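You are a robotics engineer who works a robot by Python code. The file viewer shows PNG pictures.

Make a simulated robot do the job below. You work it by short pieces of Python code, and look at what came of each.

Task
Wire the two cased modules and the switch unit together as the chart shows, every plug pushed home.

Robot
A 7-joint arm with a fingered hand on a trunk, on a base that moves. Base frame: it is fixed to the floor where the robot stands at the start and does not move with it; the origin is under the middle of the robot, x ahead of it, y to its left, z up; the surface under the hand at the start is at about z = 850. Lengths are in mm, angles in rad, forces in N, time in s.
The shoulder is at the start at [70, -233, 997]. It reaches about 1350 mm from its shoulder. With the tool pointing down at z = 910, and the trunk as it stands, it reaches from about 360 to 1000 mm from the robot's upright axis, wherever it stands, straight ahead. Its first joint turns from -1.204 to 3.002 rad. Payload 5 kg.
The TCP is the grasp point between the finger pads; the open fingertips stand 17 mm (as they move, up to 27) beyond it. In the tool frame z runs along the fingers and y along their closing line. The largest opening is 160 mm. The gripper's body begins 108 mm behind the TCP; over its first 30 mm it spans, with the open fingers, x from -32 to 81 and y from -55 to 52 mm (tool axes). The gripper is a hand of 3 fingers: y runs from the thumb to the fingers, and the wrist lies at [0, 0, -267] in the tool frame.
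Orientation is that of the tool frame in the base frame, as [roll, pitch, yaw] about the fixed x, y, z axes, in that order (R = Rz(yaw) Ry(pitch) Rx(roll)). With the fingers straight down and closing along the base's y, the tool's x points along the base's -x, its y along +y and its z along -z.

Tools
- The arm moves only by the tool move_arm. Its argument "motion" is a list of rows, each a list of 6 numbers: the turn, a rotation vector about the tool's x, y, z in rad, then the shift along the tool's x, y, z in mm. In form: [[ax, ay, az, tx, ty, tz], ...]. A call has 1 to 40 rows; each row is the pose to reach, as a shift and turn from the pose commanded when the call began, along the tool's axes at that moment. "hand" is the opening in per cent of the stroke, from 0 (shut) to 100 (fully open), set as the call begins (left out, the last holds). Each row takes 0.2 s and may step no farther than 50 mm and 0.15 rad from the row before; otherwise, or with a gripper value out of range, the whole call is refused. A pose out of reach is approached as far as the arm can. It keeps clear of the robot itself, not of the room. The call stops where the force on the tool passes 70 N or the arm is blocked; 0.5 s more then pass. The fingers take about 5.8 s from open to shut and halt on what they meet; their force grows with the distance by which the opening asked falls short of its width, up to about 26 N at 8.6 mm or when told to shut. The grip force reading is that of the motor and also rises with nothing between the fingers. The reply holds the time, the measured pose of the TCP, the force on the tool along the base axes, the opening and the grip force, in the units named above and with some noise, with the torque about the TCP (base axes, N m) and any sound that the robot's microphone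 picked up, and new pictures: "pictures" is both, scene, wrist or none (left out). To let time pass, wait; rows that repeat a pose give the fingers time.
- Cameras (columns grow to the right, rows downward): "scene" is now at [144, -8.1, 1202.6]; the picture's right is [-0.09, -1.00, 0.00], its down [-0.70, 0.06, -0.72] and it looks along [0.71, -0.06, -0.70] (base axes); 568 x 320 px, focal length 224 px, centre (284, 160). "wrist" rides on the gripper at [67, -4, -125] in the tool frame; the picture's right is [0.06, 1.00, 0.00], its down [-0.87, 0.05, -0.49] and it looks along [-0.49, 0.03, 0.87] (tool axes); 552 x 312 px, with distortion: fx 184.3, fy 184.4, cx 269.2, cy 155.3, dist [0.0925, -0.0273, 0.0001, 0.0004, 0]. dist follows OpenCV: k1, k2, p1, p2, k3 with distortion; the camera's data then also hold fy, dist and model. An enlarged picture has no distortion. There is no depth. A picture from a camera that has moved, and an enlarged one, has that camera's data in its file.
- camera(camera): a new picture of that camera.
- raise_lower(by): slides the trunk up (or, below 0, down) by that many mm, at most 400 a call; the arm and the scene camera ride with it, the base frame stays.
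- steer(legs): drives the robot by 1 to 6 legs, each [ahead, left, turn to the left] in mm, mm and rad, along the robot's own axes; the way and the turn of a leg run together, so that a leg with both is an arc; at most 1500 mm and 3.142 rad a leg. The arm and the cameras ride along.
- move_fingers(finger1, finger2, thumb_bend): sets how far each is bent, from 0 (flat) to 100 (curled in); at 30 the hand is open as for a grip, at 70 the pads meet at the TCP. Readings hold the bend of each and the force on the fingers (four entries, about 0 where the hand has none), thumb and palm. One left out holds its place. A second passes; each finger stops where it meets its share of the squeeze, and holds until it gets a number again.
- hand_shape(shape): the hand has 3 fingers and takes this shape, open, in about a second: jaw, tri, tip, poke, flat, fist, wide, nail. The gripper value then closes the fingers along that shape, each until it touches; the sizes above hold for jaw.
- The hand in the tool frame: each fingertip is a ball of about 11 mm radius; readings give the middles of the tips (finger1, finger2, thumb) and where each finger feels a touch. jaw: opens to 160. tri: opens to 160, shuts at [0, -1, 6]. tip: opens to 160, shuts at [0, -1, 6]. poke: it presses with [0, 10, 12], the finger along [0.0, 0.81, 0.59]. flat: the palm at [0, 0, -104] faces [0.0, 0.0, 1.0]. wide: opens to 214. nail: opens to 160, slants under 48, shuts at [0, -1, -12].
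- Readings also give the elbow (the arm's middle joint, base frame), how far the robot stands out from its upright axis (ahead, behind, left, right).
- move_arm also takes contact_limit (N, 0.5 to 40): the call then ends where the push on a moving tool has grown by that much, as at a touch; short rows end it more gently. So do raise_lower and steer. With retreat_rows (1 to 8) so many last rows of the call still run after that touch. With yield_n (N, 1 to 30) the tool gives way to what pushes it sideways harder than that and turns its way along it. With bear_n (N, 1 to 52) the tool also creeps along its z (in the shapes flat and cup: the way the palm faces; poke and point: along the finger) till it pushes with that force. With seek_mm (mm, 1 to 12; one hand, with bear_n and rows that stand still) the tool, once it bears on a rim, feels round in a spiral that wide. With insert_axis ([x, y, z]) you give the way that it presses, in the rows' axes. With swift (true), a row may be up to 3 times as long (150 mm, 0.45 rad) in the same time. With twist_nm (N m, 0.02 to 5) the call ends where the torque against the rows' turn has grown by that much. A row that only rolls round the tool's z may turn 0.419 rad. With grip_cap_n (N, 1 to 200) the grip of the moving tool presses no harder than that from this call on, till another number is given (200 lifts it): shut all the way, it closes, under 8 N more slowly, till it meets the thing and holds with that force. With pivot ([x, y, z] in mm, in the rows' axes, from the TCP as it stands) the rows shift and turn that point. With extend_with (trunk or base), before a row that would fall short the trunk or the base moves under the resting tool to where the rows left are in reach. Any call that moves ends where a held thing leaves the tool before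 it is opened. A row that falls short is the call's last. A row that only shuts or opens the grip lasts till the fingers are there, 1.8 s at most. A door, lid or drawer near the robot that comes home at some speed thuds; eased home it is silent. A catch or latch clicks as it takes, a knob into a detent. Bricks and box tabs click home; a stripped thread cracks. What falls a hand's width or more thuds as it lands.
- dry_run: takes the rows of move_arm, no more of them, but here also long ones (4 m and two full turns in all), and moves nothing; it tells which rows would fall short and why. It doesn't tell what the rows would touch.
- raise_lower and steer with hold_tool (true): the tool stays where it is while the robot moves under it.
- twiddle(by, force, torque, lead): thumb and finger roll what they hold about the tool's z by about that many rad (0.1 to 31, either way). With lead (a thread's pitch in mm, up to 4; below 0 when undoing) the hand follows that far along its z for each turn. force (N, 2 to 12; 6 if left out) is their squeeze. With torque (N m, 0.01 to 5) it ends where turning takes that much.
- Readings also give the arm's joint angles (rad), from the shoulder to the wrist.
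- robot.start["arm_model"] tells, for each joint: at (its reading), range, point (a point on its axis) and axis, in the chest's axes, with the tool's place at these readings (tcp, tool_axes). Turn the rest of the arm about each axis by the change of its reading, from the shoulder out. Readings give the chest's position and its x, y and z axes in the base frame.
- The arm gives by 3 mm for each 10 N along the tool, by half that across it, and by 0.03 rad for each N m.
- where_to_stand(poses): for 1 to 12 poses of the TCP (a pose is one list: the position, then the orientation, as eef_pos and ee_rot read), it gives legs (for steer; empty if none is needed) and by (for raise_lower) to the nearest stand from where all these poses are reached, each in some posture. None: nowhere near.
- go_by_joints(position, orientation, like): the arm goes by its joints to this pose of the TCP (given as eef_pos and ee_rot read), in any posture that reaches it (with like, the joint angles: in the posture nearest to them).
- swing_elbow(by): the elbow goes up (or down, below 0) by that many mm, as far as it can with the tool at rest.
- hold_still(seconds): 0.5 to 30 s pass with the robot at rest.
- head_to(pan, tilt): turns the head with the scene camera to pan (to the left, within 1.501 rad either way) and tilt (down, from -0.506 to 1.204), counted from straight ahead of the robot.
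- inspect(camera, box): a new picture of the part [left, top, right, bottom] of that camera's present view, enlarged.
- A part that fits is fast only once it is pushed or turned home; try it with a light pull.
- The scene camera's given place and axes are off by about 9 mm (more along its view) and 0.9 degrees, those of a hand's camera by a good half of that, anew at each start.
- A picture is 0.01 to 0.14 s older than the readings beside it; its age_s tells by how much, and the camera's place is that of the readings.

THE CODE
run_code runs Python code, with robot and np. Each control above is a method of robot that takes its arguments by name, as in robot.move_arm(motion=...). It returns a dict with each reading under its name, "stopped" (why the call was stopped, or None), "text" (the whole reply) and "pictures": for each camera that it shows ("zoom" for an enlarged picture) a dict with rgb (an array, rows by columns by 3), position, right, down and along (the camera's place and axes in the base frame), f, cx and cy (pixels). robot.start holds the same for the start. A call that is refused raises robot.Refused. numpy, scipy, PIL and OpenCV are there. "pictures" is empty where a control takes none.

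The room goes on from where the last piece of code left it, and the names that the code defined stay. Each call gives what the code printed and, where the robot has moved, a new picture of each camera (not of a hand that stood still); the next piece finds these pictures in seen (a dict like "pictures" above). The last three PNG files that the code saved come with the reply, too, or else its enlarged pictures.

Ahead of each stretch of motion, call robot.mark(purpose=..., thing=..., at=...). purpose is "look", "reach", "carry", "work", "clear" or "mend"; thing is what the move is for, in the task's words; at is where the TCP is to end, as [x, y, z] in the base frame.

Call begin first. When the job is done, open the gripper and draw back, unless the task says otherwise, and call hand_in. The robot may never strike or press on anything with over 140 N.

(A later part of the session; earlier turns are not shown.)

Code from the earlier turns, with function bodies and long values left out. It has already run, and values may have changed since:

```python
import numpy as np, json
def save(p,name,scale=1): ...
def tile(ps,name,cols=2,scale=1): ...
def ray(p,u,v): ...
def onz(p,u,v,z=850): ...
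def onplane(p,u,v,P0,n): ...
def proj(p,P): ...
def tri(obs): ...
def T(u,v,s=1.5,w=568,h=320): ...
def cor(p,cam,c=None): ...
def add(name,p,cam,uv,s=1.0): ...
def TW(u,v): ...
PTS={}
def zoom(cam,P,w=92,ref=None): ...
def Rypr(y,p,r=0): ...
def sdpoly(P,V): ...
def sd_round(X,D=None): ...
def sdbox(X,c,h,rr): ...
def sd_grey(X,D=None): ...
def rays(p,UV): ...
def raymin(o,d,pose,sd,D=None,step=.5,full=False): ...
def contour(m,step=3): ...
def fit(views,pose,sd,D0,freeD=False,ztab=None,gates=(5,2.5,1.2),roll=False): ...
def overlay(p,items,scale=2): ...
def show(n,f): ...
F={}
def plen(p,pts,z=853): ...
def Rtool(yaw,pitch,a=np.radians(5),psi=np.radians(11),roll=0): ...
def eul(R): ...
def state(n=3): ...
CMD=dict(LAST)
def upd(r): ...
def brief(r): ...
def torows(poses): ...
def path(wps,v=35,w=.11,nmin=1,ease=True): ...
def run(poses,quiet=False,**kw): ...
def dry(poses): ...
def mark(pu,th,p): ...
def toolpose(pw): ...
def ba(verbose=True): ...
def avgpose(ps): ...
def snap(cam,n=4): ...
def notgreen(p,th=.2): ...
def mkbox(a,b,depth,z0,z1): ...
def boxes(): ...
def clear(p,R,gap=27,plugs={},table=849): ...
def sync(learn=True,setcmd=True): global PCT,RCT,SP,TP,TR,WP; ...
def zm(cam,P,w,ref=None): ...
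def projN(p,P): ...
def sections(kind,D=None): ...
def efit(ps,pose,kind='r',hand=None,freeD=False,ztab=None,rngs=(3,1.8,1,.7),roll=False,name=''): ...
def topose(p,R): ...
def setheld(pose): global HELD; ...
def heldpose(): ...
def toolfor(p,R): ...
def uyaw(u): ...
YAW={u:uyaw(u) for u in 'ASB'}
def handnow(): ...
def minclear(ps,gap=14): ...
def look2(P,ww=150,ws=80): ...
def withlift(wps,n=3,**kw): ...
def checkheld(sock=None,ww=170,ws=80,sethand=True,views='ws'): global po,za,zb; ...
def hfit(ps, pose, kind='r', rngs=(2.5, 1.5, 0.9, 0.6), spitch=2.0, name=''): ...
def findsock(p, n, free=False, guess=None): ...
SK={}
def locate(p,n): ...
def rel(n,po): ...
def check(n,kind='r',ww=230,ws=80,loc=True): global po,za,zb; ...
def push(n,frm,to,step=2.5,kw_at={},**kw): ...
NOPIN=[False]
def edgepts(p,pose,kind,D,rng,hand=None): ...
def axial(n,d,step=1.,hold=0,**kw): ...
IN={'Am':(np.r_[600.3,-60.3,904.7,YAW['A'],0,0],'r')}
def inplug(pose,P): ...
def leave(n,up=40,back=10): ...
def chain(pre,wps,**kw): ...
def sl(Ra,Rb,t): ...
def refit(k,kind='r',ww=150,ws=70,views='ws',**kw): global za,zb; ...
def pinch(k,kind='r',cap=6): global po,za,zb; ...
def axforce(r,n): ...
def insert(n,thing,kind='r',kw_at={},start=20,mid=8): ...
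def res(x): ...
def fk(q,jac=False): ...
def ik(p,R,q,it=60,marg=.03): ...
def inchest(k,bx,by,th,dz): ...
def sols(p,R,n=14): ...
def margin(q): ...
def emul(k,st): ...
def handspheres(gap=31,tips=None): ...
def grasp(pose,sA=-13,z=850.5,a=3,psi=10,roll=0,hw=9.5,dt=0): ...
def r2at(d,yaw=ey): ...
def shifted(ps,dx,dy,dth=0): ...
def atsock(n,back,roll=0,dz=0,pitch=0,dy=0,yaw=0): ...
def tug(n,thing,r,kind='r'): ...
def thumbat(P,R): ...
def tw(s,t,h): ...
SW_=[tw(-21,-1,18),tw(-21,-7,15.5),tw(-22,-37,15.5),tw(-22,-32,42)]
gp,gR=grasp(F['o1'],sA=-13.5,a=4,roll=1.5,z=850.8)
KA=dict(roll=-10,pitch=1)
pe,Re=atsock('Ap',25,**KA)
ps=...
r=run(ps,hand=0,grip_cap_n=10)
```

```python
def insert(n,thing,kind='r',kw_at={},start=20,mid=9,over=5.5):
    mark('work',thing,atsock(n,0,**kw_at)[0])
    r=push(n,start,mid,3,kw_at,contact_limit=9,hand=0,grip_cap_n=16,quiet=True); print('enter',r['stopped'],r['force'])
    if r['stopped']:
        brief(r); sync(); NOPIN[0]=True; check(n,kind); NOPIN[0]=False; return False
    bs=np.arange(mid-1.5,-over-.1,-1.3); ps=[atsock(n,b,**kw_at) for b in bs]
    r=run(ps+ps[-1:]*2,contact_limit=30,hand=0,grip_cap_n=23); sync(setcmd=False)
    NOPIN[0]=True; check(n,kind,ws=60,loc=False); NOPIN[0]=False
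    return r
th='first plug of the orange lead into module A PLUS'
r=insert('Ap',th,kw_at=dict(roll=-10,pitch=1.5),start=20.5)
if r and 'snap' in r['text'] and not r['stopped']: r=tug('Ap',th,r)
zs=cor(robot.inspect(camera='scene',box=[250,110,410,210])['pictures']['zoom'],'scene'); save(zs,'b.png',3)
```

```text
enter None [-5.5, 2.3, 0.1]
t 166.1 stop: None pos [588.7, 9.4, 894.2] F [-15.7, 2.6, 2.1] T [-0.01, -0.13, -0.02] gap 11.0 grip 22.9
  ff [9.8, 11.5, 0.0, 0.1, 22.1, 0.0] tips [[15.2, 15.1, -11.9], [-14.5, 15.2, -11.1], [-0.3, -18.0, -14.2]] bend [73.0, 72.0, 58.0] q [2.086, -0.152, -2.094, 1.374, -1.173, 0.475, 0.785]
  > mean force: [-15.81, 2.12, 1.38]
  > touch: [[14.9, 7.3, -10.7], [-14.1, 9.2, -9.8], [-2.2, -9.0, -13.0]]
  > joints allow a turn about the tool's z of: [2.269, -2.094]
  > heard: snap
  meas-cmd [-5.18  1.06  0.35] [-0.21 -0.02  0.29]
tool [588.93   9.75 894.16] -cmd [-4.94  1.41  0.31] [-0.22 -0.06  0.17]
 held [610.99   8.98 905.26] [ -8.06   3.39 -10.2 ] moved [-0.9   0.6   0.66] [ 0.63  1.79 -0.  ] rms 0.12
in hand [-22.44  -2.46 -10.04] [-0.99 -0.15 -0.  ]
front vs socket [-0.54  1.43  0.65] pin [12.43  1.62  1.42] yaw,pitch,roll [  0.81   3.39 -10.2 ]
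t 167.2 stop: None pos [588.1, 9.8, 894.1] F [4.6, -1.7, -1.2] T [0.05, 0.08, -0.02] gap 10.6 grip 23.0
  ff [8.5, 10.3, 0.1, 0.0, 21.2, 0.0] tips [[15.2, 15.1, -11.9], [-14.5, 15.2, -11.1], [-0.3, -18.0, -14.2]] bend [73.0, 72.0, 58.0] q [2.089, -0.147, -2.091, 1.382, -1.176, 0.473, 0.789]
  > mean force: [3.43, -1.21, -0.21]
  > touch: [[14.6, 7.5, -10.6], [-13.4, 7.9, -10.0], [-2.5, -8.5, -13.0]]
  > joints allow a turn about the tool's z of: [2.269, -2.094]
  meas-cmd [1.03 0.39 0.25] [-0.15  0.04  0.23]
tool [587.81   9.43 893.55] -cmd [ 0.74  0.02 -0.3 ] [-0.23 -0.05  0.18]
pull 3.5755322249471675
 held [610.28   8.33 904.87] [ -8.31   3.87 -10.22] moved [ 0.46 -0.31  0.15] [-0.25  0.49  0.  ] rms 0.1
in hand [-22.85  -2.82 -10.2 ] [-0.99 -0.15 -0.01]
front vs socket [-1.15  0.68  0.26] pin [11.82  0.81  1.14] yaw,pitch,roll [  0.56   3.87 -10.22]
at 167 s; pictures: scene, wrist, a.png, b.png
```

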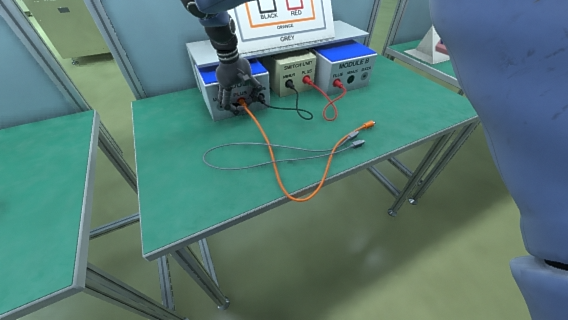

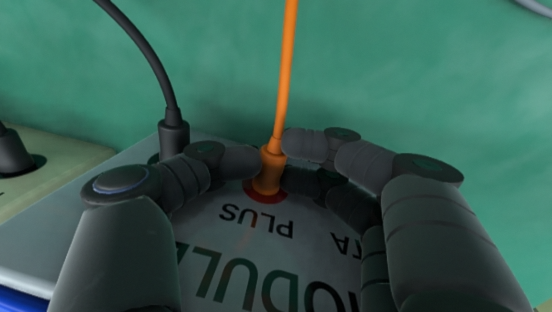

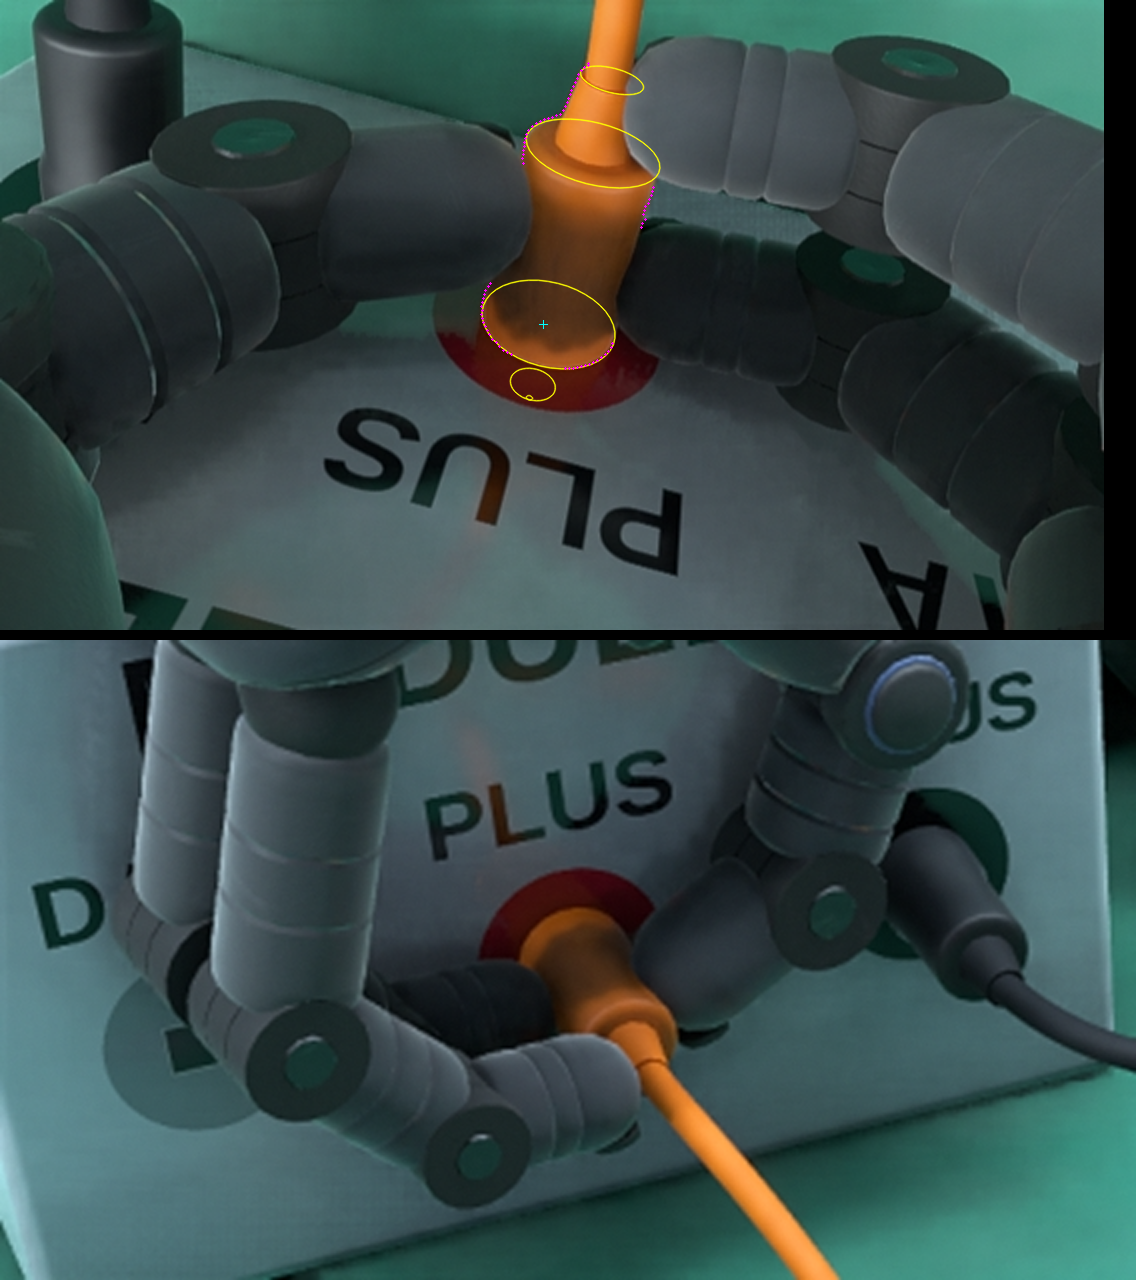

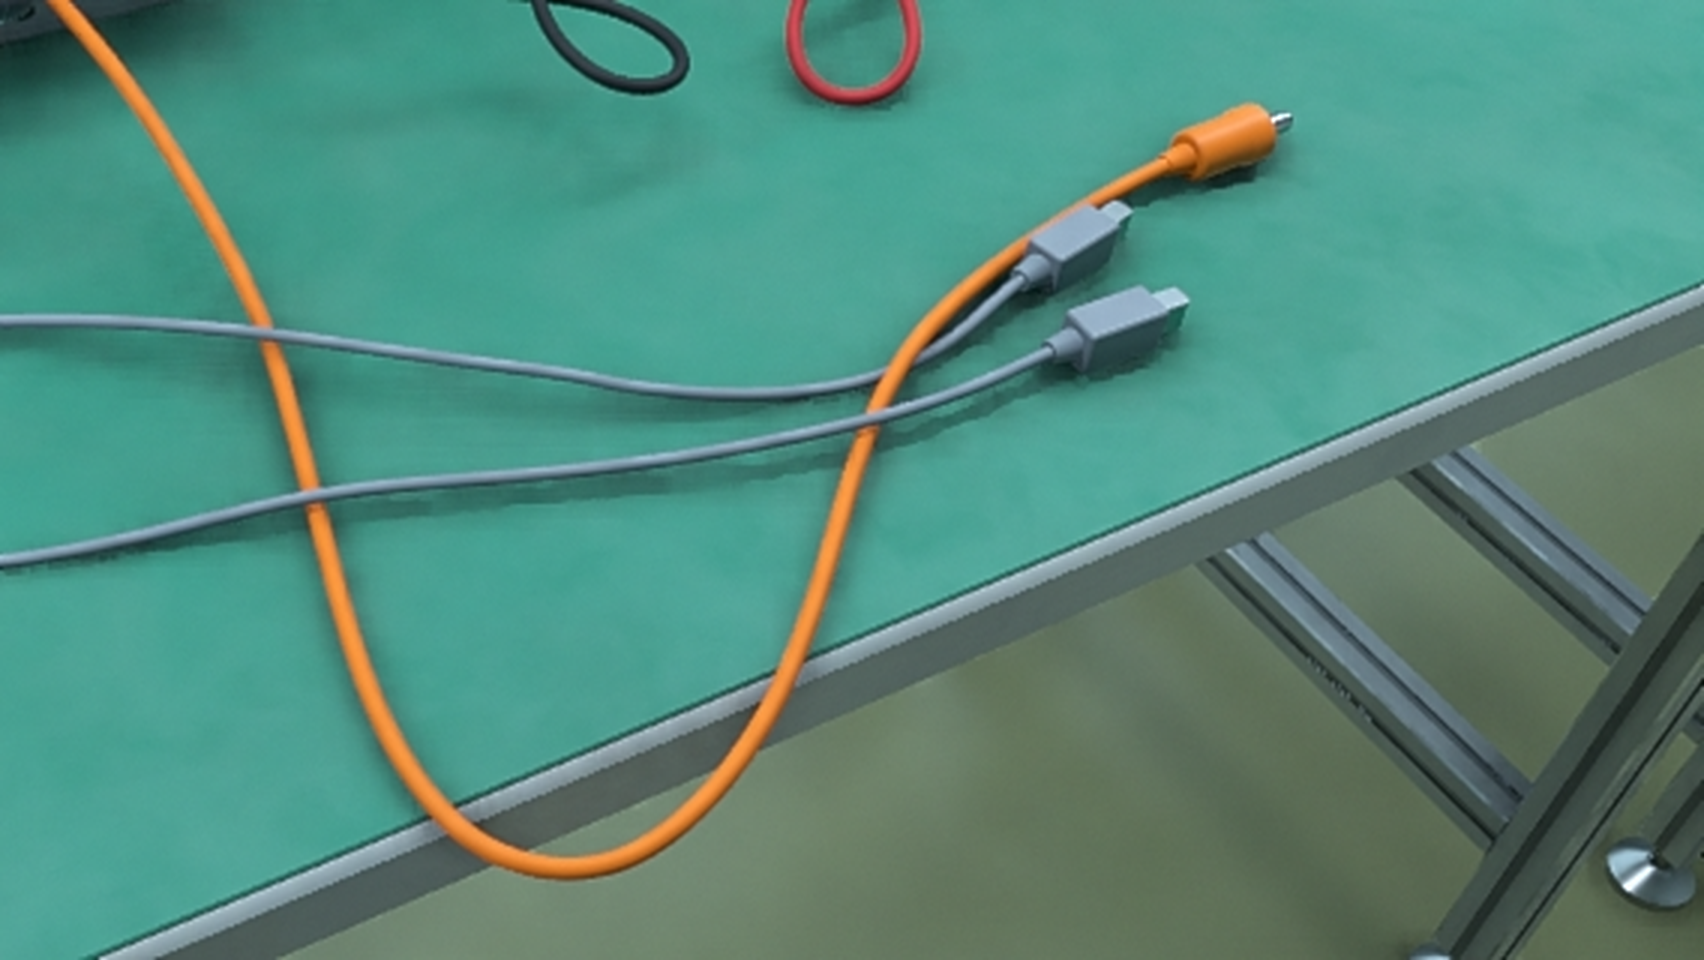

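```python
IN['Ap']=(np.r_[611.3,8.5,904.6,YAW['A'],0,0],'r')
a=onz(zs,1252/3,130/3,860); b=onz(zs,1192/3,155/3,859.5); zb=zm('scene',a,45,SP)
F['o2'],_=efit([zb],np.r_[a,np.arctan2(*(a-b)[[1,0]]),.02,0],ztab=849.5,name='o2',rngs=(4,3,2,1.2))
gp,gR=grasp(F['o2'],sA=-14,a=4,roll=1.5,z=850.8)
ax=Rypr(YAW['A'],0)[:,0]; R_=CMD['R']; p0=CMD['p']+ax*1.2; up=-R_[:,2]
pre=[(p0,R_),(p0,R_),(p0,R_),(p0-ax*1+up*1,R_),(p0-ax*2+up*7,R_)]
ps=chain(pre,[(p0-ax*12+up*38,R_),([470,-90,950],sl(R_,gR,.35)),([335,-250,930],sl(R_,gR,.85)),(gp+[0,0,35],gR)])
print([clear(p,R,31,IN).get('Am') for p,R in ps][:9]); dry(ps+[(gp,gR)])
mark('clear','first plug of the orange lead',ps[6][0])
r=run(ps[:7],hand=19.5,quiet=True); print(r['stopped'])
mark('reach','second plug of the orange lead',gp)
if not r['stopped']: r=run(ps[7:])
sync(); refit('o2',ww=260,views='w',rngs=(4,2.5,1.2,.7))
```

```text
o2 [ 296.96 -337.42  859.82] [-97.99   1.4    0.  ] [32.   9.5 10.5  8.  16.   3.7  9.5] 0.16 [194]
[[72.1, 75.0, 4.2], [72.1, 75.0, 4.2], [72.1, 75.0, 4.2], [72.3, 75.1, 5.0], [73.4, 76.2, 10.0], [76.5, 79.1, 18.3], [83.3, 84.7, 36.3], [83.8, 81.4, 42.8], [75.2, 65.8, 47.7]]
25 rows; every row is in reach
fingertips at the last pose, as now bent (base frame): [[313.0, -297.0, 861.0], [315.0, -327.0, 863.0], [281.0, -313.0, 864.0]]
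None
t 172.9 stop: None pos [299.2, -313.1, 884.6] F [-0.2, 0.5, 0.1] T [-0.01, 0.05, 0.0] gap 30.7 grip 0.1
  ff [0.0, 0.0, 0.0, 0.0, 0.0, 0.0] tips [[14.7, 26.2, -11.8], [-14.9, 26.9, -12.6], [1.1, -27.8, -13.2]] bend [67.0, 67.0, 52.0] q [2.112, 0.579, -2.142, 1.784, -1.246, 0.305, 1.963]
  > joints allow a turn about the tool's z of: [1.047, -5.061]
  meas-cmd [-0.6  -0.18 -1.2 ] [0.07 0.12 0.08]
tool [ 299.7  -312.59  885.02] -cmd [-0.1   0.33 -0.78] [0.15 0.04 0.24]
o2 [ 298.92 -336.37  859.22] [-97.26  -2.21   0.  ] [32.   9.5 10.5  8.  16.   3.7  9.5] 0.2 [177]
at 173 s; pictures: scene, wrist, a.png
```

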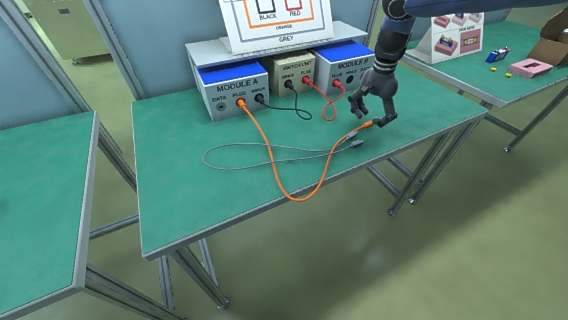

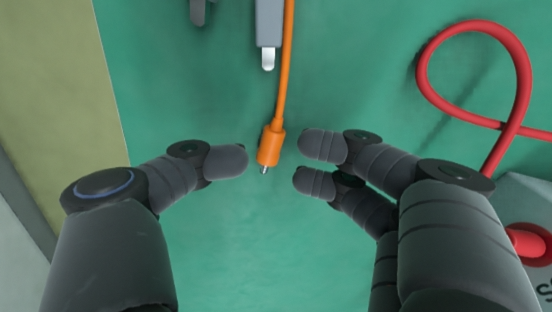

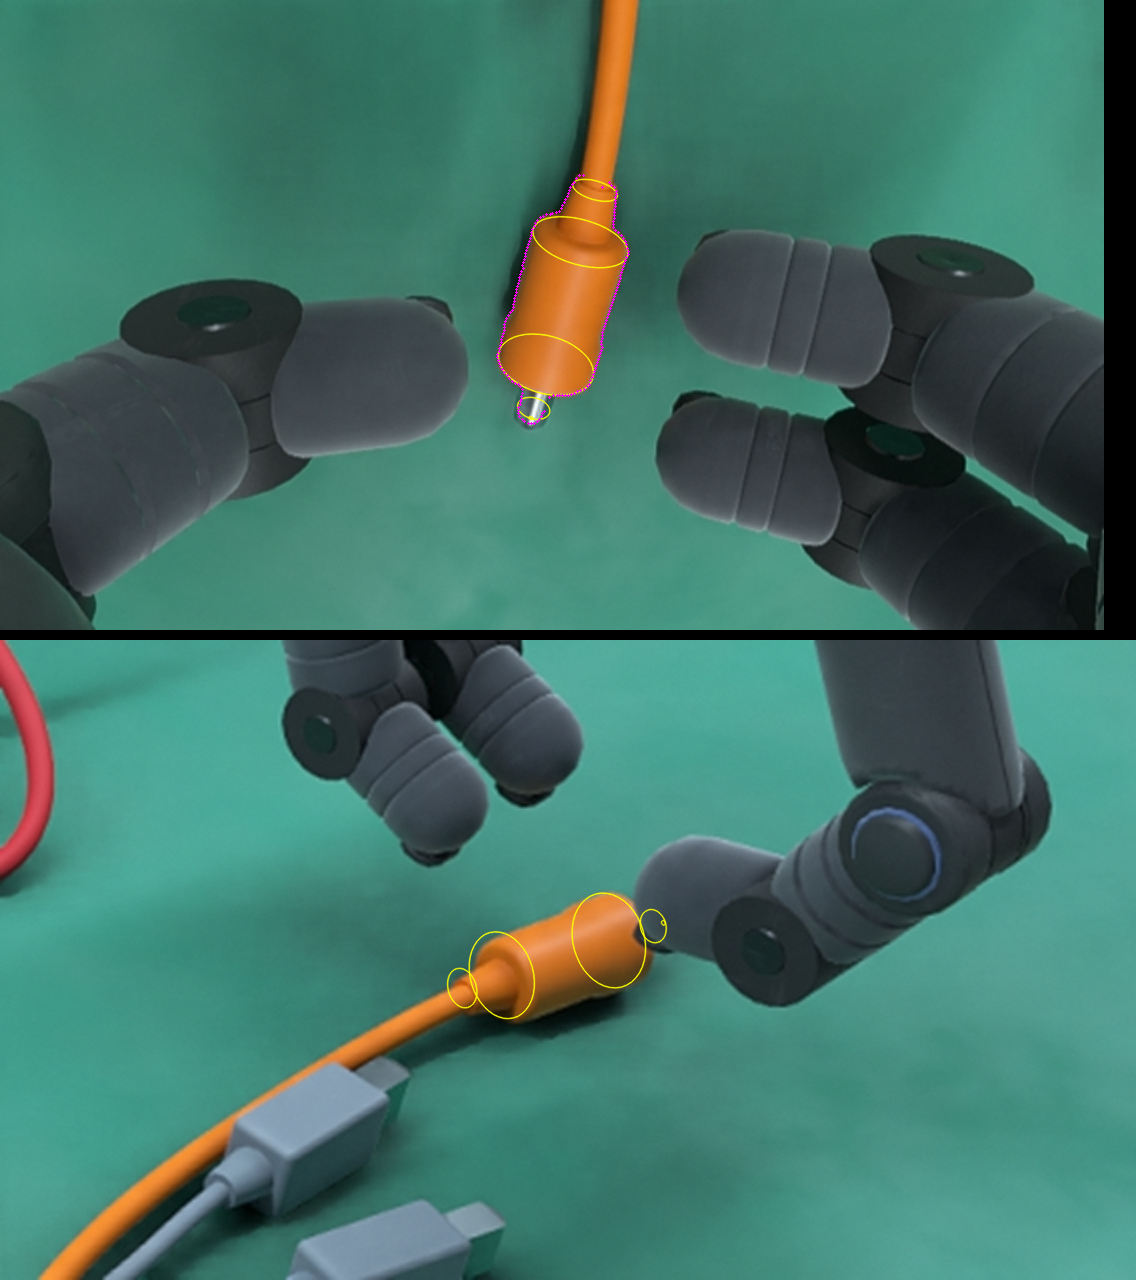

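```python
gp,gR=grasp(F['o2'],sA=-14,a=4,roll=1.5,z=850.8); print(gp, CMD['p'])
mark('reach','orange lead, second plug',gp)
run(path([(gp,gR)],v=11)); pinch('o2',cap=7)
```

```text
[ 301.45 -311.84  850.8 ] [ 299.7  -312.59  885.02]
t 174.1 stop: None pos [300.5, -311.8, 850.4] F [0.4, 0.6, -0.3] T [0.0, 0.02, -0.02] gap 30.7 grip 0.0
  ff [0.0, 0.0, 0.1, 0.0, 0.0, 0.1] tips [[14.7, 26.2, -11.8], [-14.9, 26.9, -12.6], [1.1, -27.8, -13.2]] bend [67.0, 67.0, 52.0] q [2.077, 0.576, -2.161, 1.791, -1.208, 0.264, 1.97]
  > joints allow a turn about the tool's z of: [1.047, -5.061]
  meas-cmd [-0.95  0.04 -0.4 ] [-0.21 -0.17 -0.05]
[0.4, 0.5, 0.4] [301.4, -311.9, 849.9]
t 176.7 stop: None pos [301.9, -312.2, 848.3] F [0.6, 0.2, 4.0] T [0.06, -0.02, -0.03] gap 13.4 grip 7.2
  ff [4.3, 3.7, 0.1, 0.0, 6.8, 0.0] tips [[14.8, 14.9, -13.5], [-14.3, 17.0, -11.9], [0.2, -19.2, -12.8]] bend [73.0, 72.0, 57.0] q [2.073, 0.576, -2.161, 1.789, -1.206, 0.26, 1.969]
  > mean force: [0.23, -0.08, 2.34]
  > touch: [[16.4, 8.0, -8.1], [-13.7, 8.0, -11.3], [-1.5, -9.2, -12.0]]
  > joints allow a turn about the tool's z of: [1.047, -5.061]
  meas-cmd [0. 0. 0.] [-0.2  -0.29 -0.04]
tool [ 300.78 -312.28  849.38] -cmd [-1.12 -0.08  1.08] [-0.13 -0.15 -0.05]
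 [ 298.38 -336.98  860.52] [-96.57   2.65  -0.  ] [32.   9.5 10.5  8.  16.   3.7  9.5] 0.18 [107]
in hand [-25.33  -3.37  -9.31] [-0.99 -0.16  0.03]
at 177 s; pictures: scene, wrist, a.png
```

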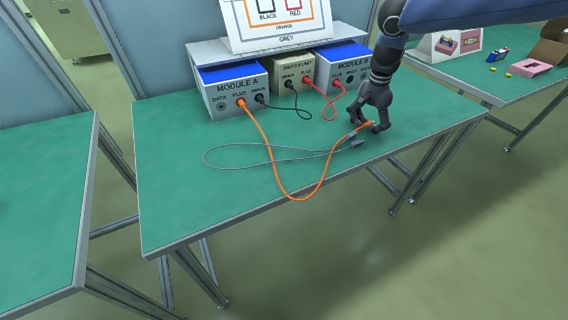

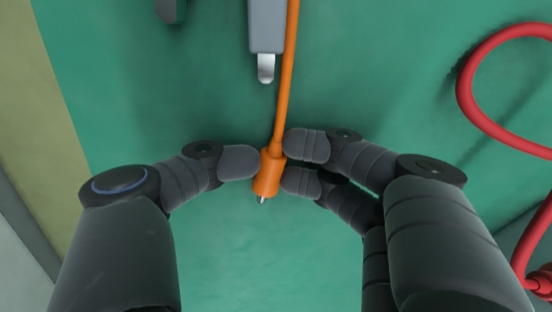

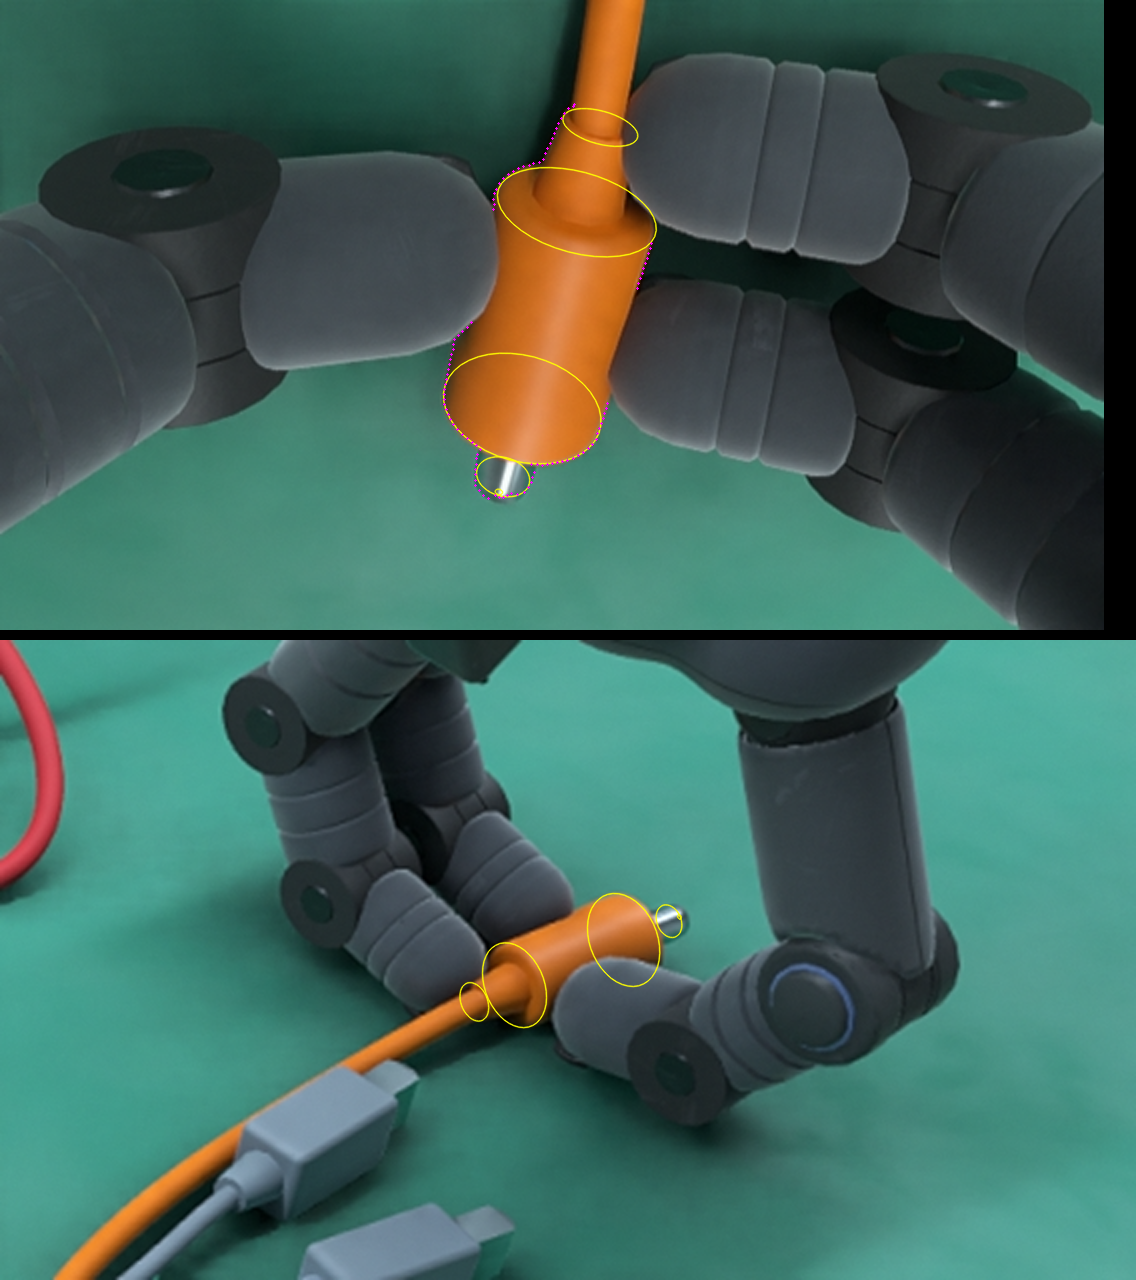

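```python
z=robot.inspect(camera='scene',box=[190,60,420,215])['pictures']['zoom']; save(z,'a.png') if False else None
from PIL import Image
Image.fromarray(z['rgb']).save('a.png')
for roll in (0,5,10,15):
    for b in (25,0,-3):
        p,R=atsock('Bm',b,roll=roll,pitch=1); print(roll,b,p.round(1),clear(p,R,13,IN))
p,R=atsock('Bm',0,roll=10,pitch=1); print(clear(p,R,31,IN))
```

```text
0 25 [ 465.2 -435.1  893.2] {'B': (27.9, 1), 'Bp': [28.0, 12.6, 71.7], 'table': [42.9, 44.3, 44.8]}
0 0 [ 489.8 -439.3  893.2] {'B': (2.9, 1), 'Bp': [18.1, 9.1, 70.0], 'table': [42.9, 44.3, 44.8]}
0 -3 [ 492.8 -439.8  893.2] {'B': (-0.1, 1), 'Bp': [16.5, 9.1, 69.8], 'table': [42.9, 44.3, 44.8]}
5 25 [ 465.3 -434.3  893.2] {'B': (27.9, 1), 'Bp': [30.1, 15.0, 71.9], 'table': [43.4, 45.3, 43.7]}
5 0 [ 489.9 -438.4  893.2] {'B': (2.9, 1), 'Bp': [20.4, 12.2, 70.2], 'table': [43.4, 45.3, 43.7]}
5 -3 [ 492.9 -438.9  893.2] {'B': (-0.1, 1), 'Bp': [19.0, 12.1, 69.9], 'table': [43.4, 45.3, 43.7]}
10 25 [ 465.4 -433.4  893.2] {'B': (26.3, 3), 'Bp': [32.1, 17.7, 71.9], 'table': [44.1, 46.3, 42.7]}
10 0 [ 490.1 -437.6  893.2] {'B': (2.8, 2), 'Bp': [22.5, 15.1, 70.2], 'table': [44.1, 46.3, 42.7]}
10 -3 [ 493.  -438.1  893.2] {'B': (-0.2, 2), 'Bp': [21.1, 14.9, 69.9], 'table': [44.1, 46.3, 42.7]}
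15 25 [ 465.6 -432.5  893.4] {'B': (24.1, 3), 'Bp': [34.4, 20.7, 71.2], 'table': [44.8, 47.4, 40.2]}
15 0 [ 490.2 -436.7  893.4] {'B': (2.7, 2), 'Bp': [24.9, 18.4, 69.9], 'table': [44.8, 47.4, 40.2]}
15 -3 [ 493.2 -437.2  893.4] {'B': (-0.3, 2), 'Bp': [23.6, 18.1, 69.6], 'table': [44.8, 47.4, 40.2]}
{'B': (2.3, 2), 'Bp': [17.4, 9.0, 78.8], 'table': [45.8, 48.0, 41.0]}
at 177 s; pictures: a.png
```

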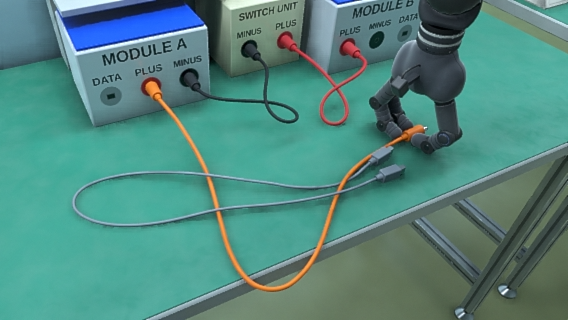

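```python
th='orange lead, second plug to B MINUS'; KW=dict(roll=9,pitch=1)
p1,R1=atsock('Bm',25,**KW); ax=Rypr(YAW['B'],0)[:,0]
wps=[(np.array([345,-385,897.]),sl(CMD['R'],R1,.45)),(p1-ax*45+[0,0,3],sl(CMD['R'],R1,.93)),(p1,R1)]
ps=withlift(wps,n=3,v=26); print(len(ps)); dry(ps)
mark('carry',th,p1)
r=run(ps,hand=0,grip_cap_n=10); sync(); NOPIN[0]=True; check('Bm'); NOPIN[0]=False
```

```text
21
21 rows; every row is in reach
fingertips at the last pose, as now bent (base frame): [[450.0, -422.0, 905.0], [480.0, -420.0, 907.0], [465.0, -455.0, 901.0]]
t 181.2 stop: None pos [466.6, -435.8, 890.6] F [0.2, -1.0, -0.4] T [-0.01, -0.03, -0.01] gap 12.1 grip 10.3
  ff [3.5, 4.9, 0.0, 0.0, 8.8, 0.0] tips [[15.3, 15.3, -12.5], [-15.3, 15.8, -10.9], [0.2, -19.2, -12.8]] bend [73.0, 72.0, 57.0] q [1.958, 0.291, -2.292, 0.969, -1.189, 0.813, 0.002]
  > touch: [[15.7, 7.3, -11.5], [-13.3, 8.1, -10.9], [-2.0, -10.2, -12.5]]
  > joints allow a turn about the tool's z of: [3.142, -3.142]
  meas-cmd [ 1.19 -2.24 -2.63] [ 0.02  0.21 -0.01]
tool [ 466.23 -435.5   889.93] -cmd [ 0.82 -1.93 -3.3 ] [-0.01  0.21 -0.03]
 held [ 491.05 -440.91  900.2 ] [-9.34  0.89  8.95] moved [ 0.22 -0.06 -0.01] [0.29 0.1  0.  ] rms 0.15
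in hand [-25.54  -3.46  -9.3 ] [-0.99 -0.15  0.03]
Bm ring off [ 0.71 -0.51] radius 18.0 inliers 110
Bm at [ 514.73 -442.33  903.24] [ 0.09  1.7  -0.49]
front vs socket [-23.59  -2.54  -3.05] pin [-10.59  -2.49  -2.85] yaw,pitch,roll [0.26 0.89 8.95]
at 181 s; pictures: scene, wrist, a.png
```

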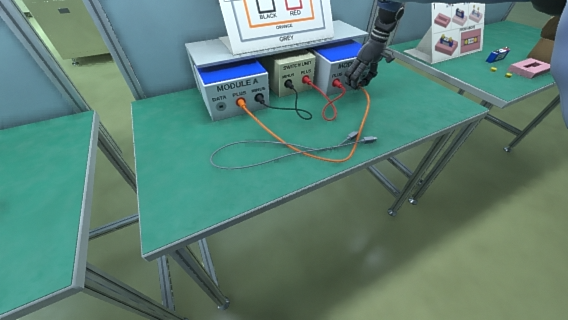

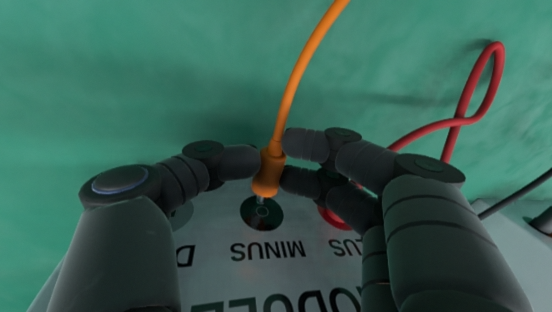

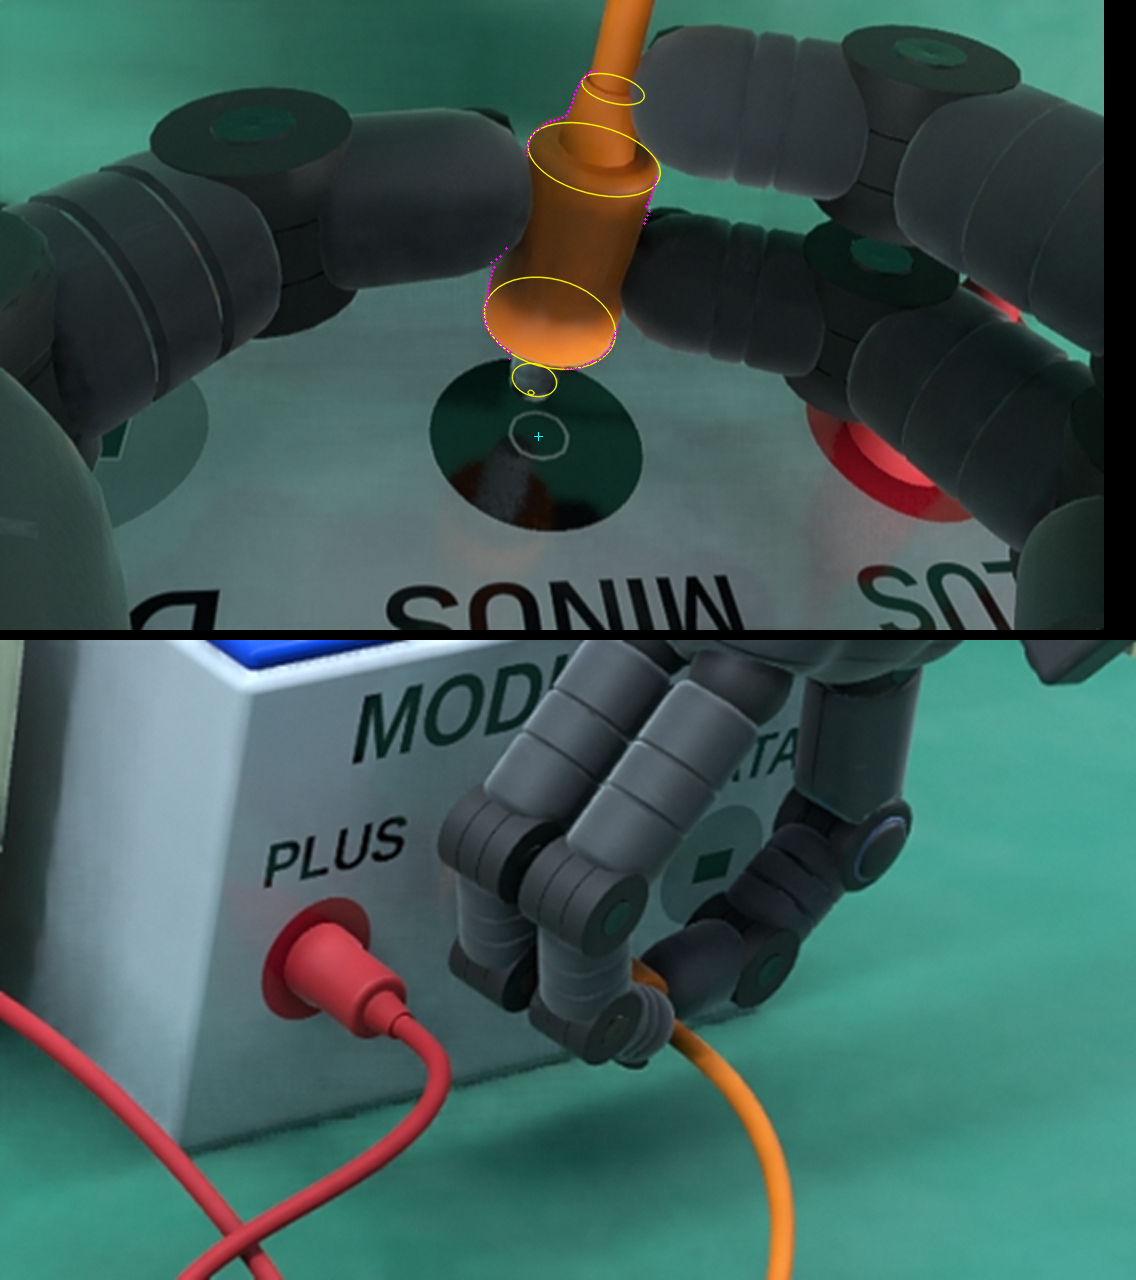

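```python
r=insert('Bm',th,kw_at=KW)
```

```text
enter None [-4.8, 0.4, -0.9]
t 185.3 stop: None pos [491.0, -437.7, 894.8] F [-18.8, 4.1, 1.1] T [-0.02, -0.18, -0.05] gap 9.8 grip 23.0
  ff [10.0, 12.4, 0.1, 0.0, 21.5, 0.0] tips [[15.3, 15.3, -12.5], [-15.3, 15.8, -10.9], [0.0, -17.5, -12.5]] bend [73.0, 72.0, 58.0] q [1.934, 0.223, -2.327, 0.855, -1.199, 0.876, -0.031]
  > mean force: [-18.43, 3.82, 1.42]
  > touch: [[15.3, 6.8, -10.4], [-14.0, 8.9, -10.0], [-2.3, -8.7, -12.2]]
  > joints allow a turn about the tool's z of: [3.142, -3.142]
  > heard: snap
  meas-cmd [-4.38  0.02  2.01] [-0.05 -0.17 -0.19]
tool [ 490.2  -437.73  895.28] -cmd [-5.18 -0.    2.48] [ 0.02 -0.08 -0.17]
 held [ 513.46 -442.5   906.25] [-10.15   2.66   9.04] moved [-1.59  0.67  0.57] [-0.38  1.59 -0.  ] rms 0.08
in hand [-24.09  -2.55  -9.88] [-0.99 -0.16 -0.  ]
front vs socket [-1.22 -0.37  3.01] pin [11.76 -0.5   3.61] yaw,pitch,roll [-0.55  2.66  9.04]
at 185 s; pictures: scene, wrist, a.png
```

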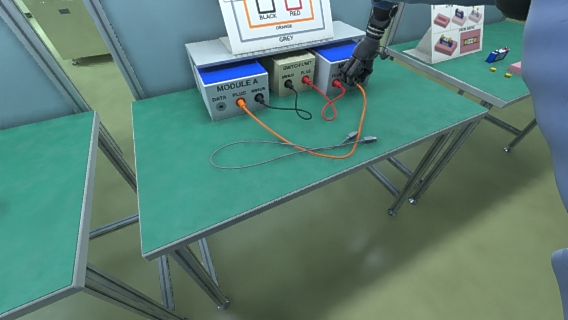

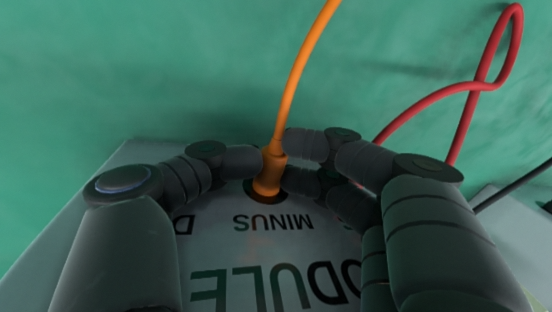

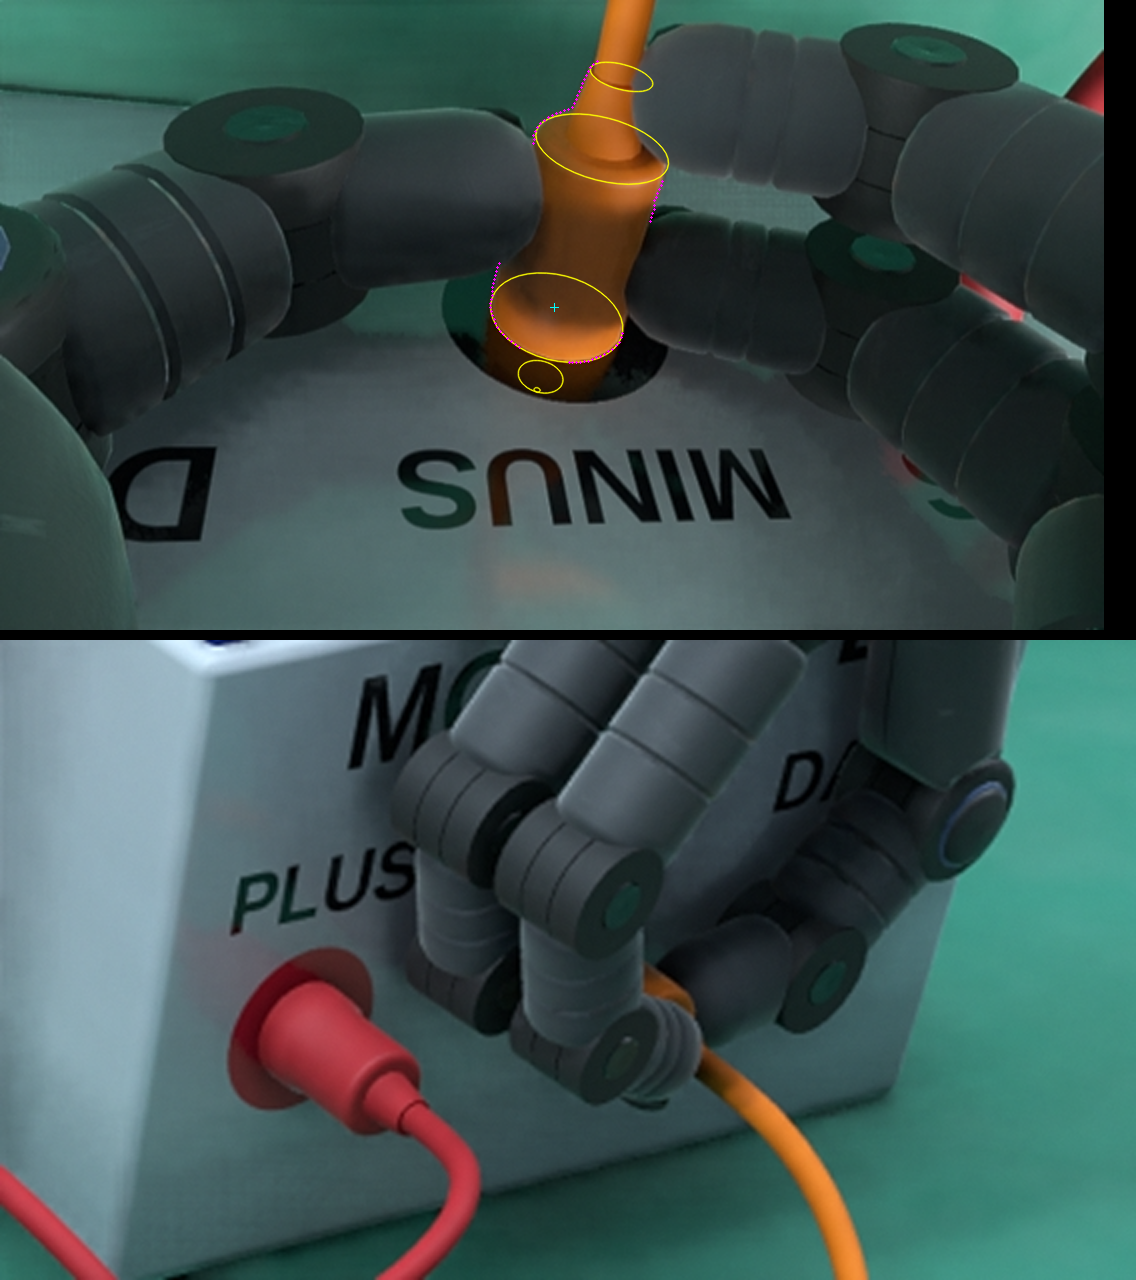

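```python
r=tug('Bm',th,r)
IN['Bm']=(np.array([514.5,-442.3,904.3,YAW['B'],0,0]),'r')
z=robot.inspect(camera='scene',box=[190,60,420,200])['pictures']['zoom']; Image.fromarray(z['rgb']).resize((1136,640),Image.LANCZOS).save('b.png')
z2=robot.inspect(camera='scene',box=[322,115,402,160])['pictures']['zoom']; Image.fromarray(z2['rgb']).resize((1136,640),Image.LANCZOS).save('c.png')
```

```text
t 186.6 stop: None pos [490.3, -436.4, 894.9] F [5.1, -7.2, 0.7] T [0.05, 0.06, -0.12] gap 9.7 grip 22.8
  ff [8.4, 9.7, 0.1, 0.0, 25.1, 0.0] tips [[14.8, 15.0, -11.1], [-15.3, 15.8, -10.9], [0.1, -18.4, -13.1]] bend [73.0, 72.0, 58.0] q [1.941, 0.234, -2.32, 0.874, -1.201, 0.866, -0.024]
  > mean force: [4.56, -5.98, 0.16]
  > touch: [[15.8, 7.7, -10.1], [-14.3, 7.5, -9.6], [-2.1, -8.7, -11.4]]
  > joints allow a turn about the tool's z of: [3.142, -3.142]
  meas-cmd [2.54 0.04 2.11] [ 0.01  0.12 -0.01]
tool [ 490.39 -437.03  895.38] -cmd [ 2.63 -0.59  2.58] [-0.02  0.11 -0.11]
pull 5.493236088327495
 held [ 514.29 -442.93  906.42] [-11.64   3.07   8.96] moved [ 0.79 -1.02  0.27] [-1.56  0.59 -0.  ] rms 0.11
in hand [-24.71  -3.66 -10.18] [-0.98 -0.18 -0.02]
front vs socket [-0.34 -0.66  3.17] pin [12.63 -1.12  3.87] yaw,pitch,roll [-2.04  3.07  8.96]
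at 187 s; pictures: scene, wrist, a.png, b.png, c.png
```

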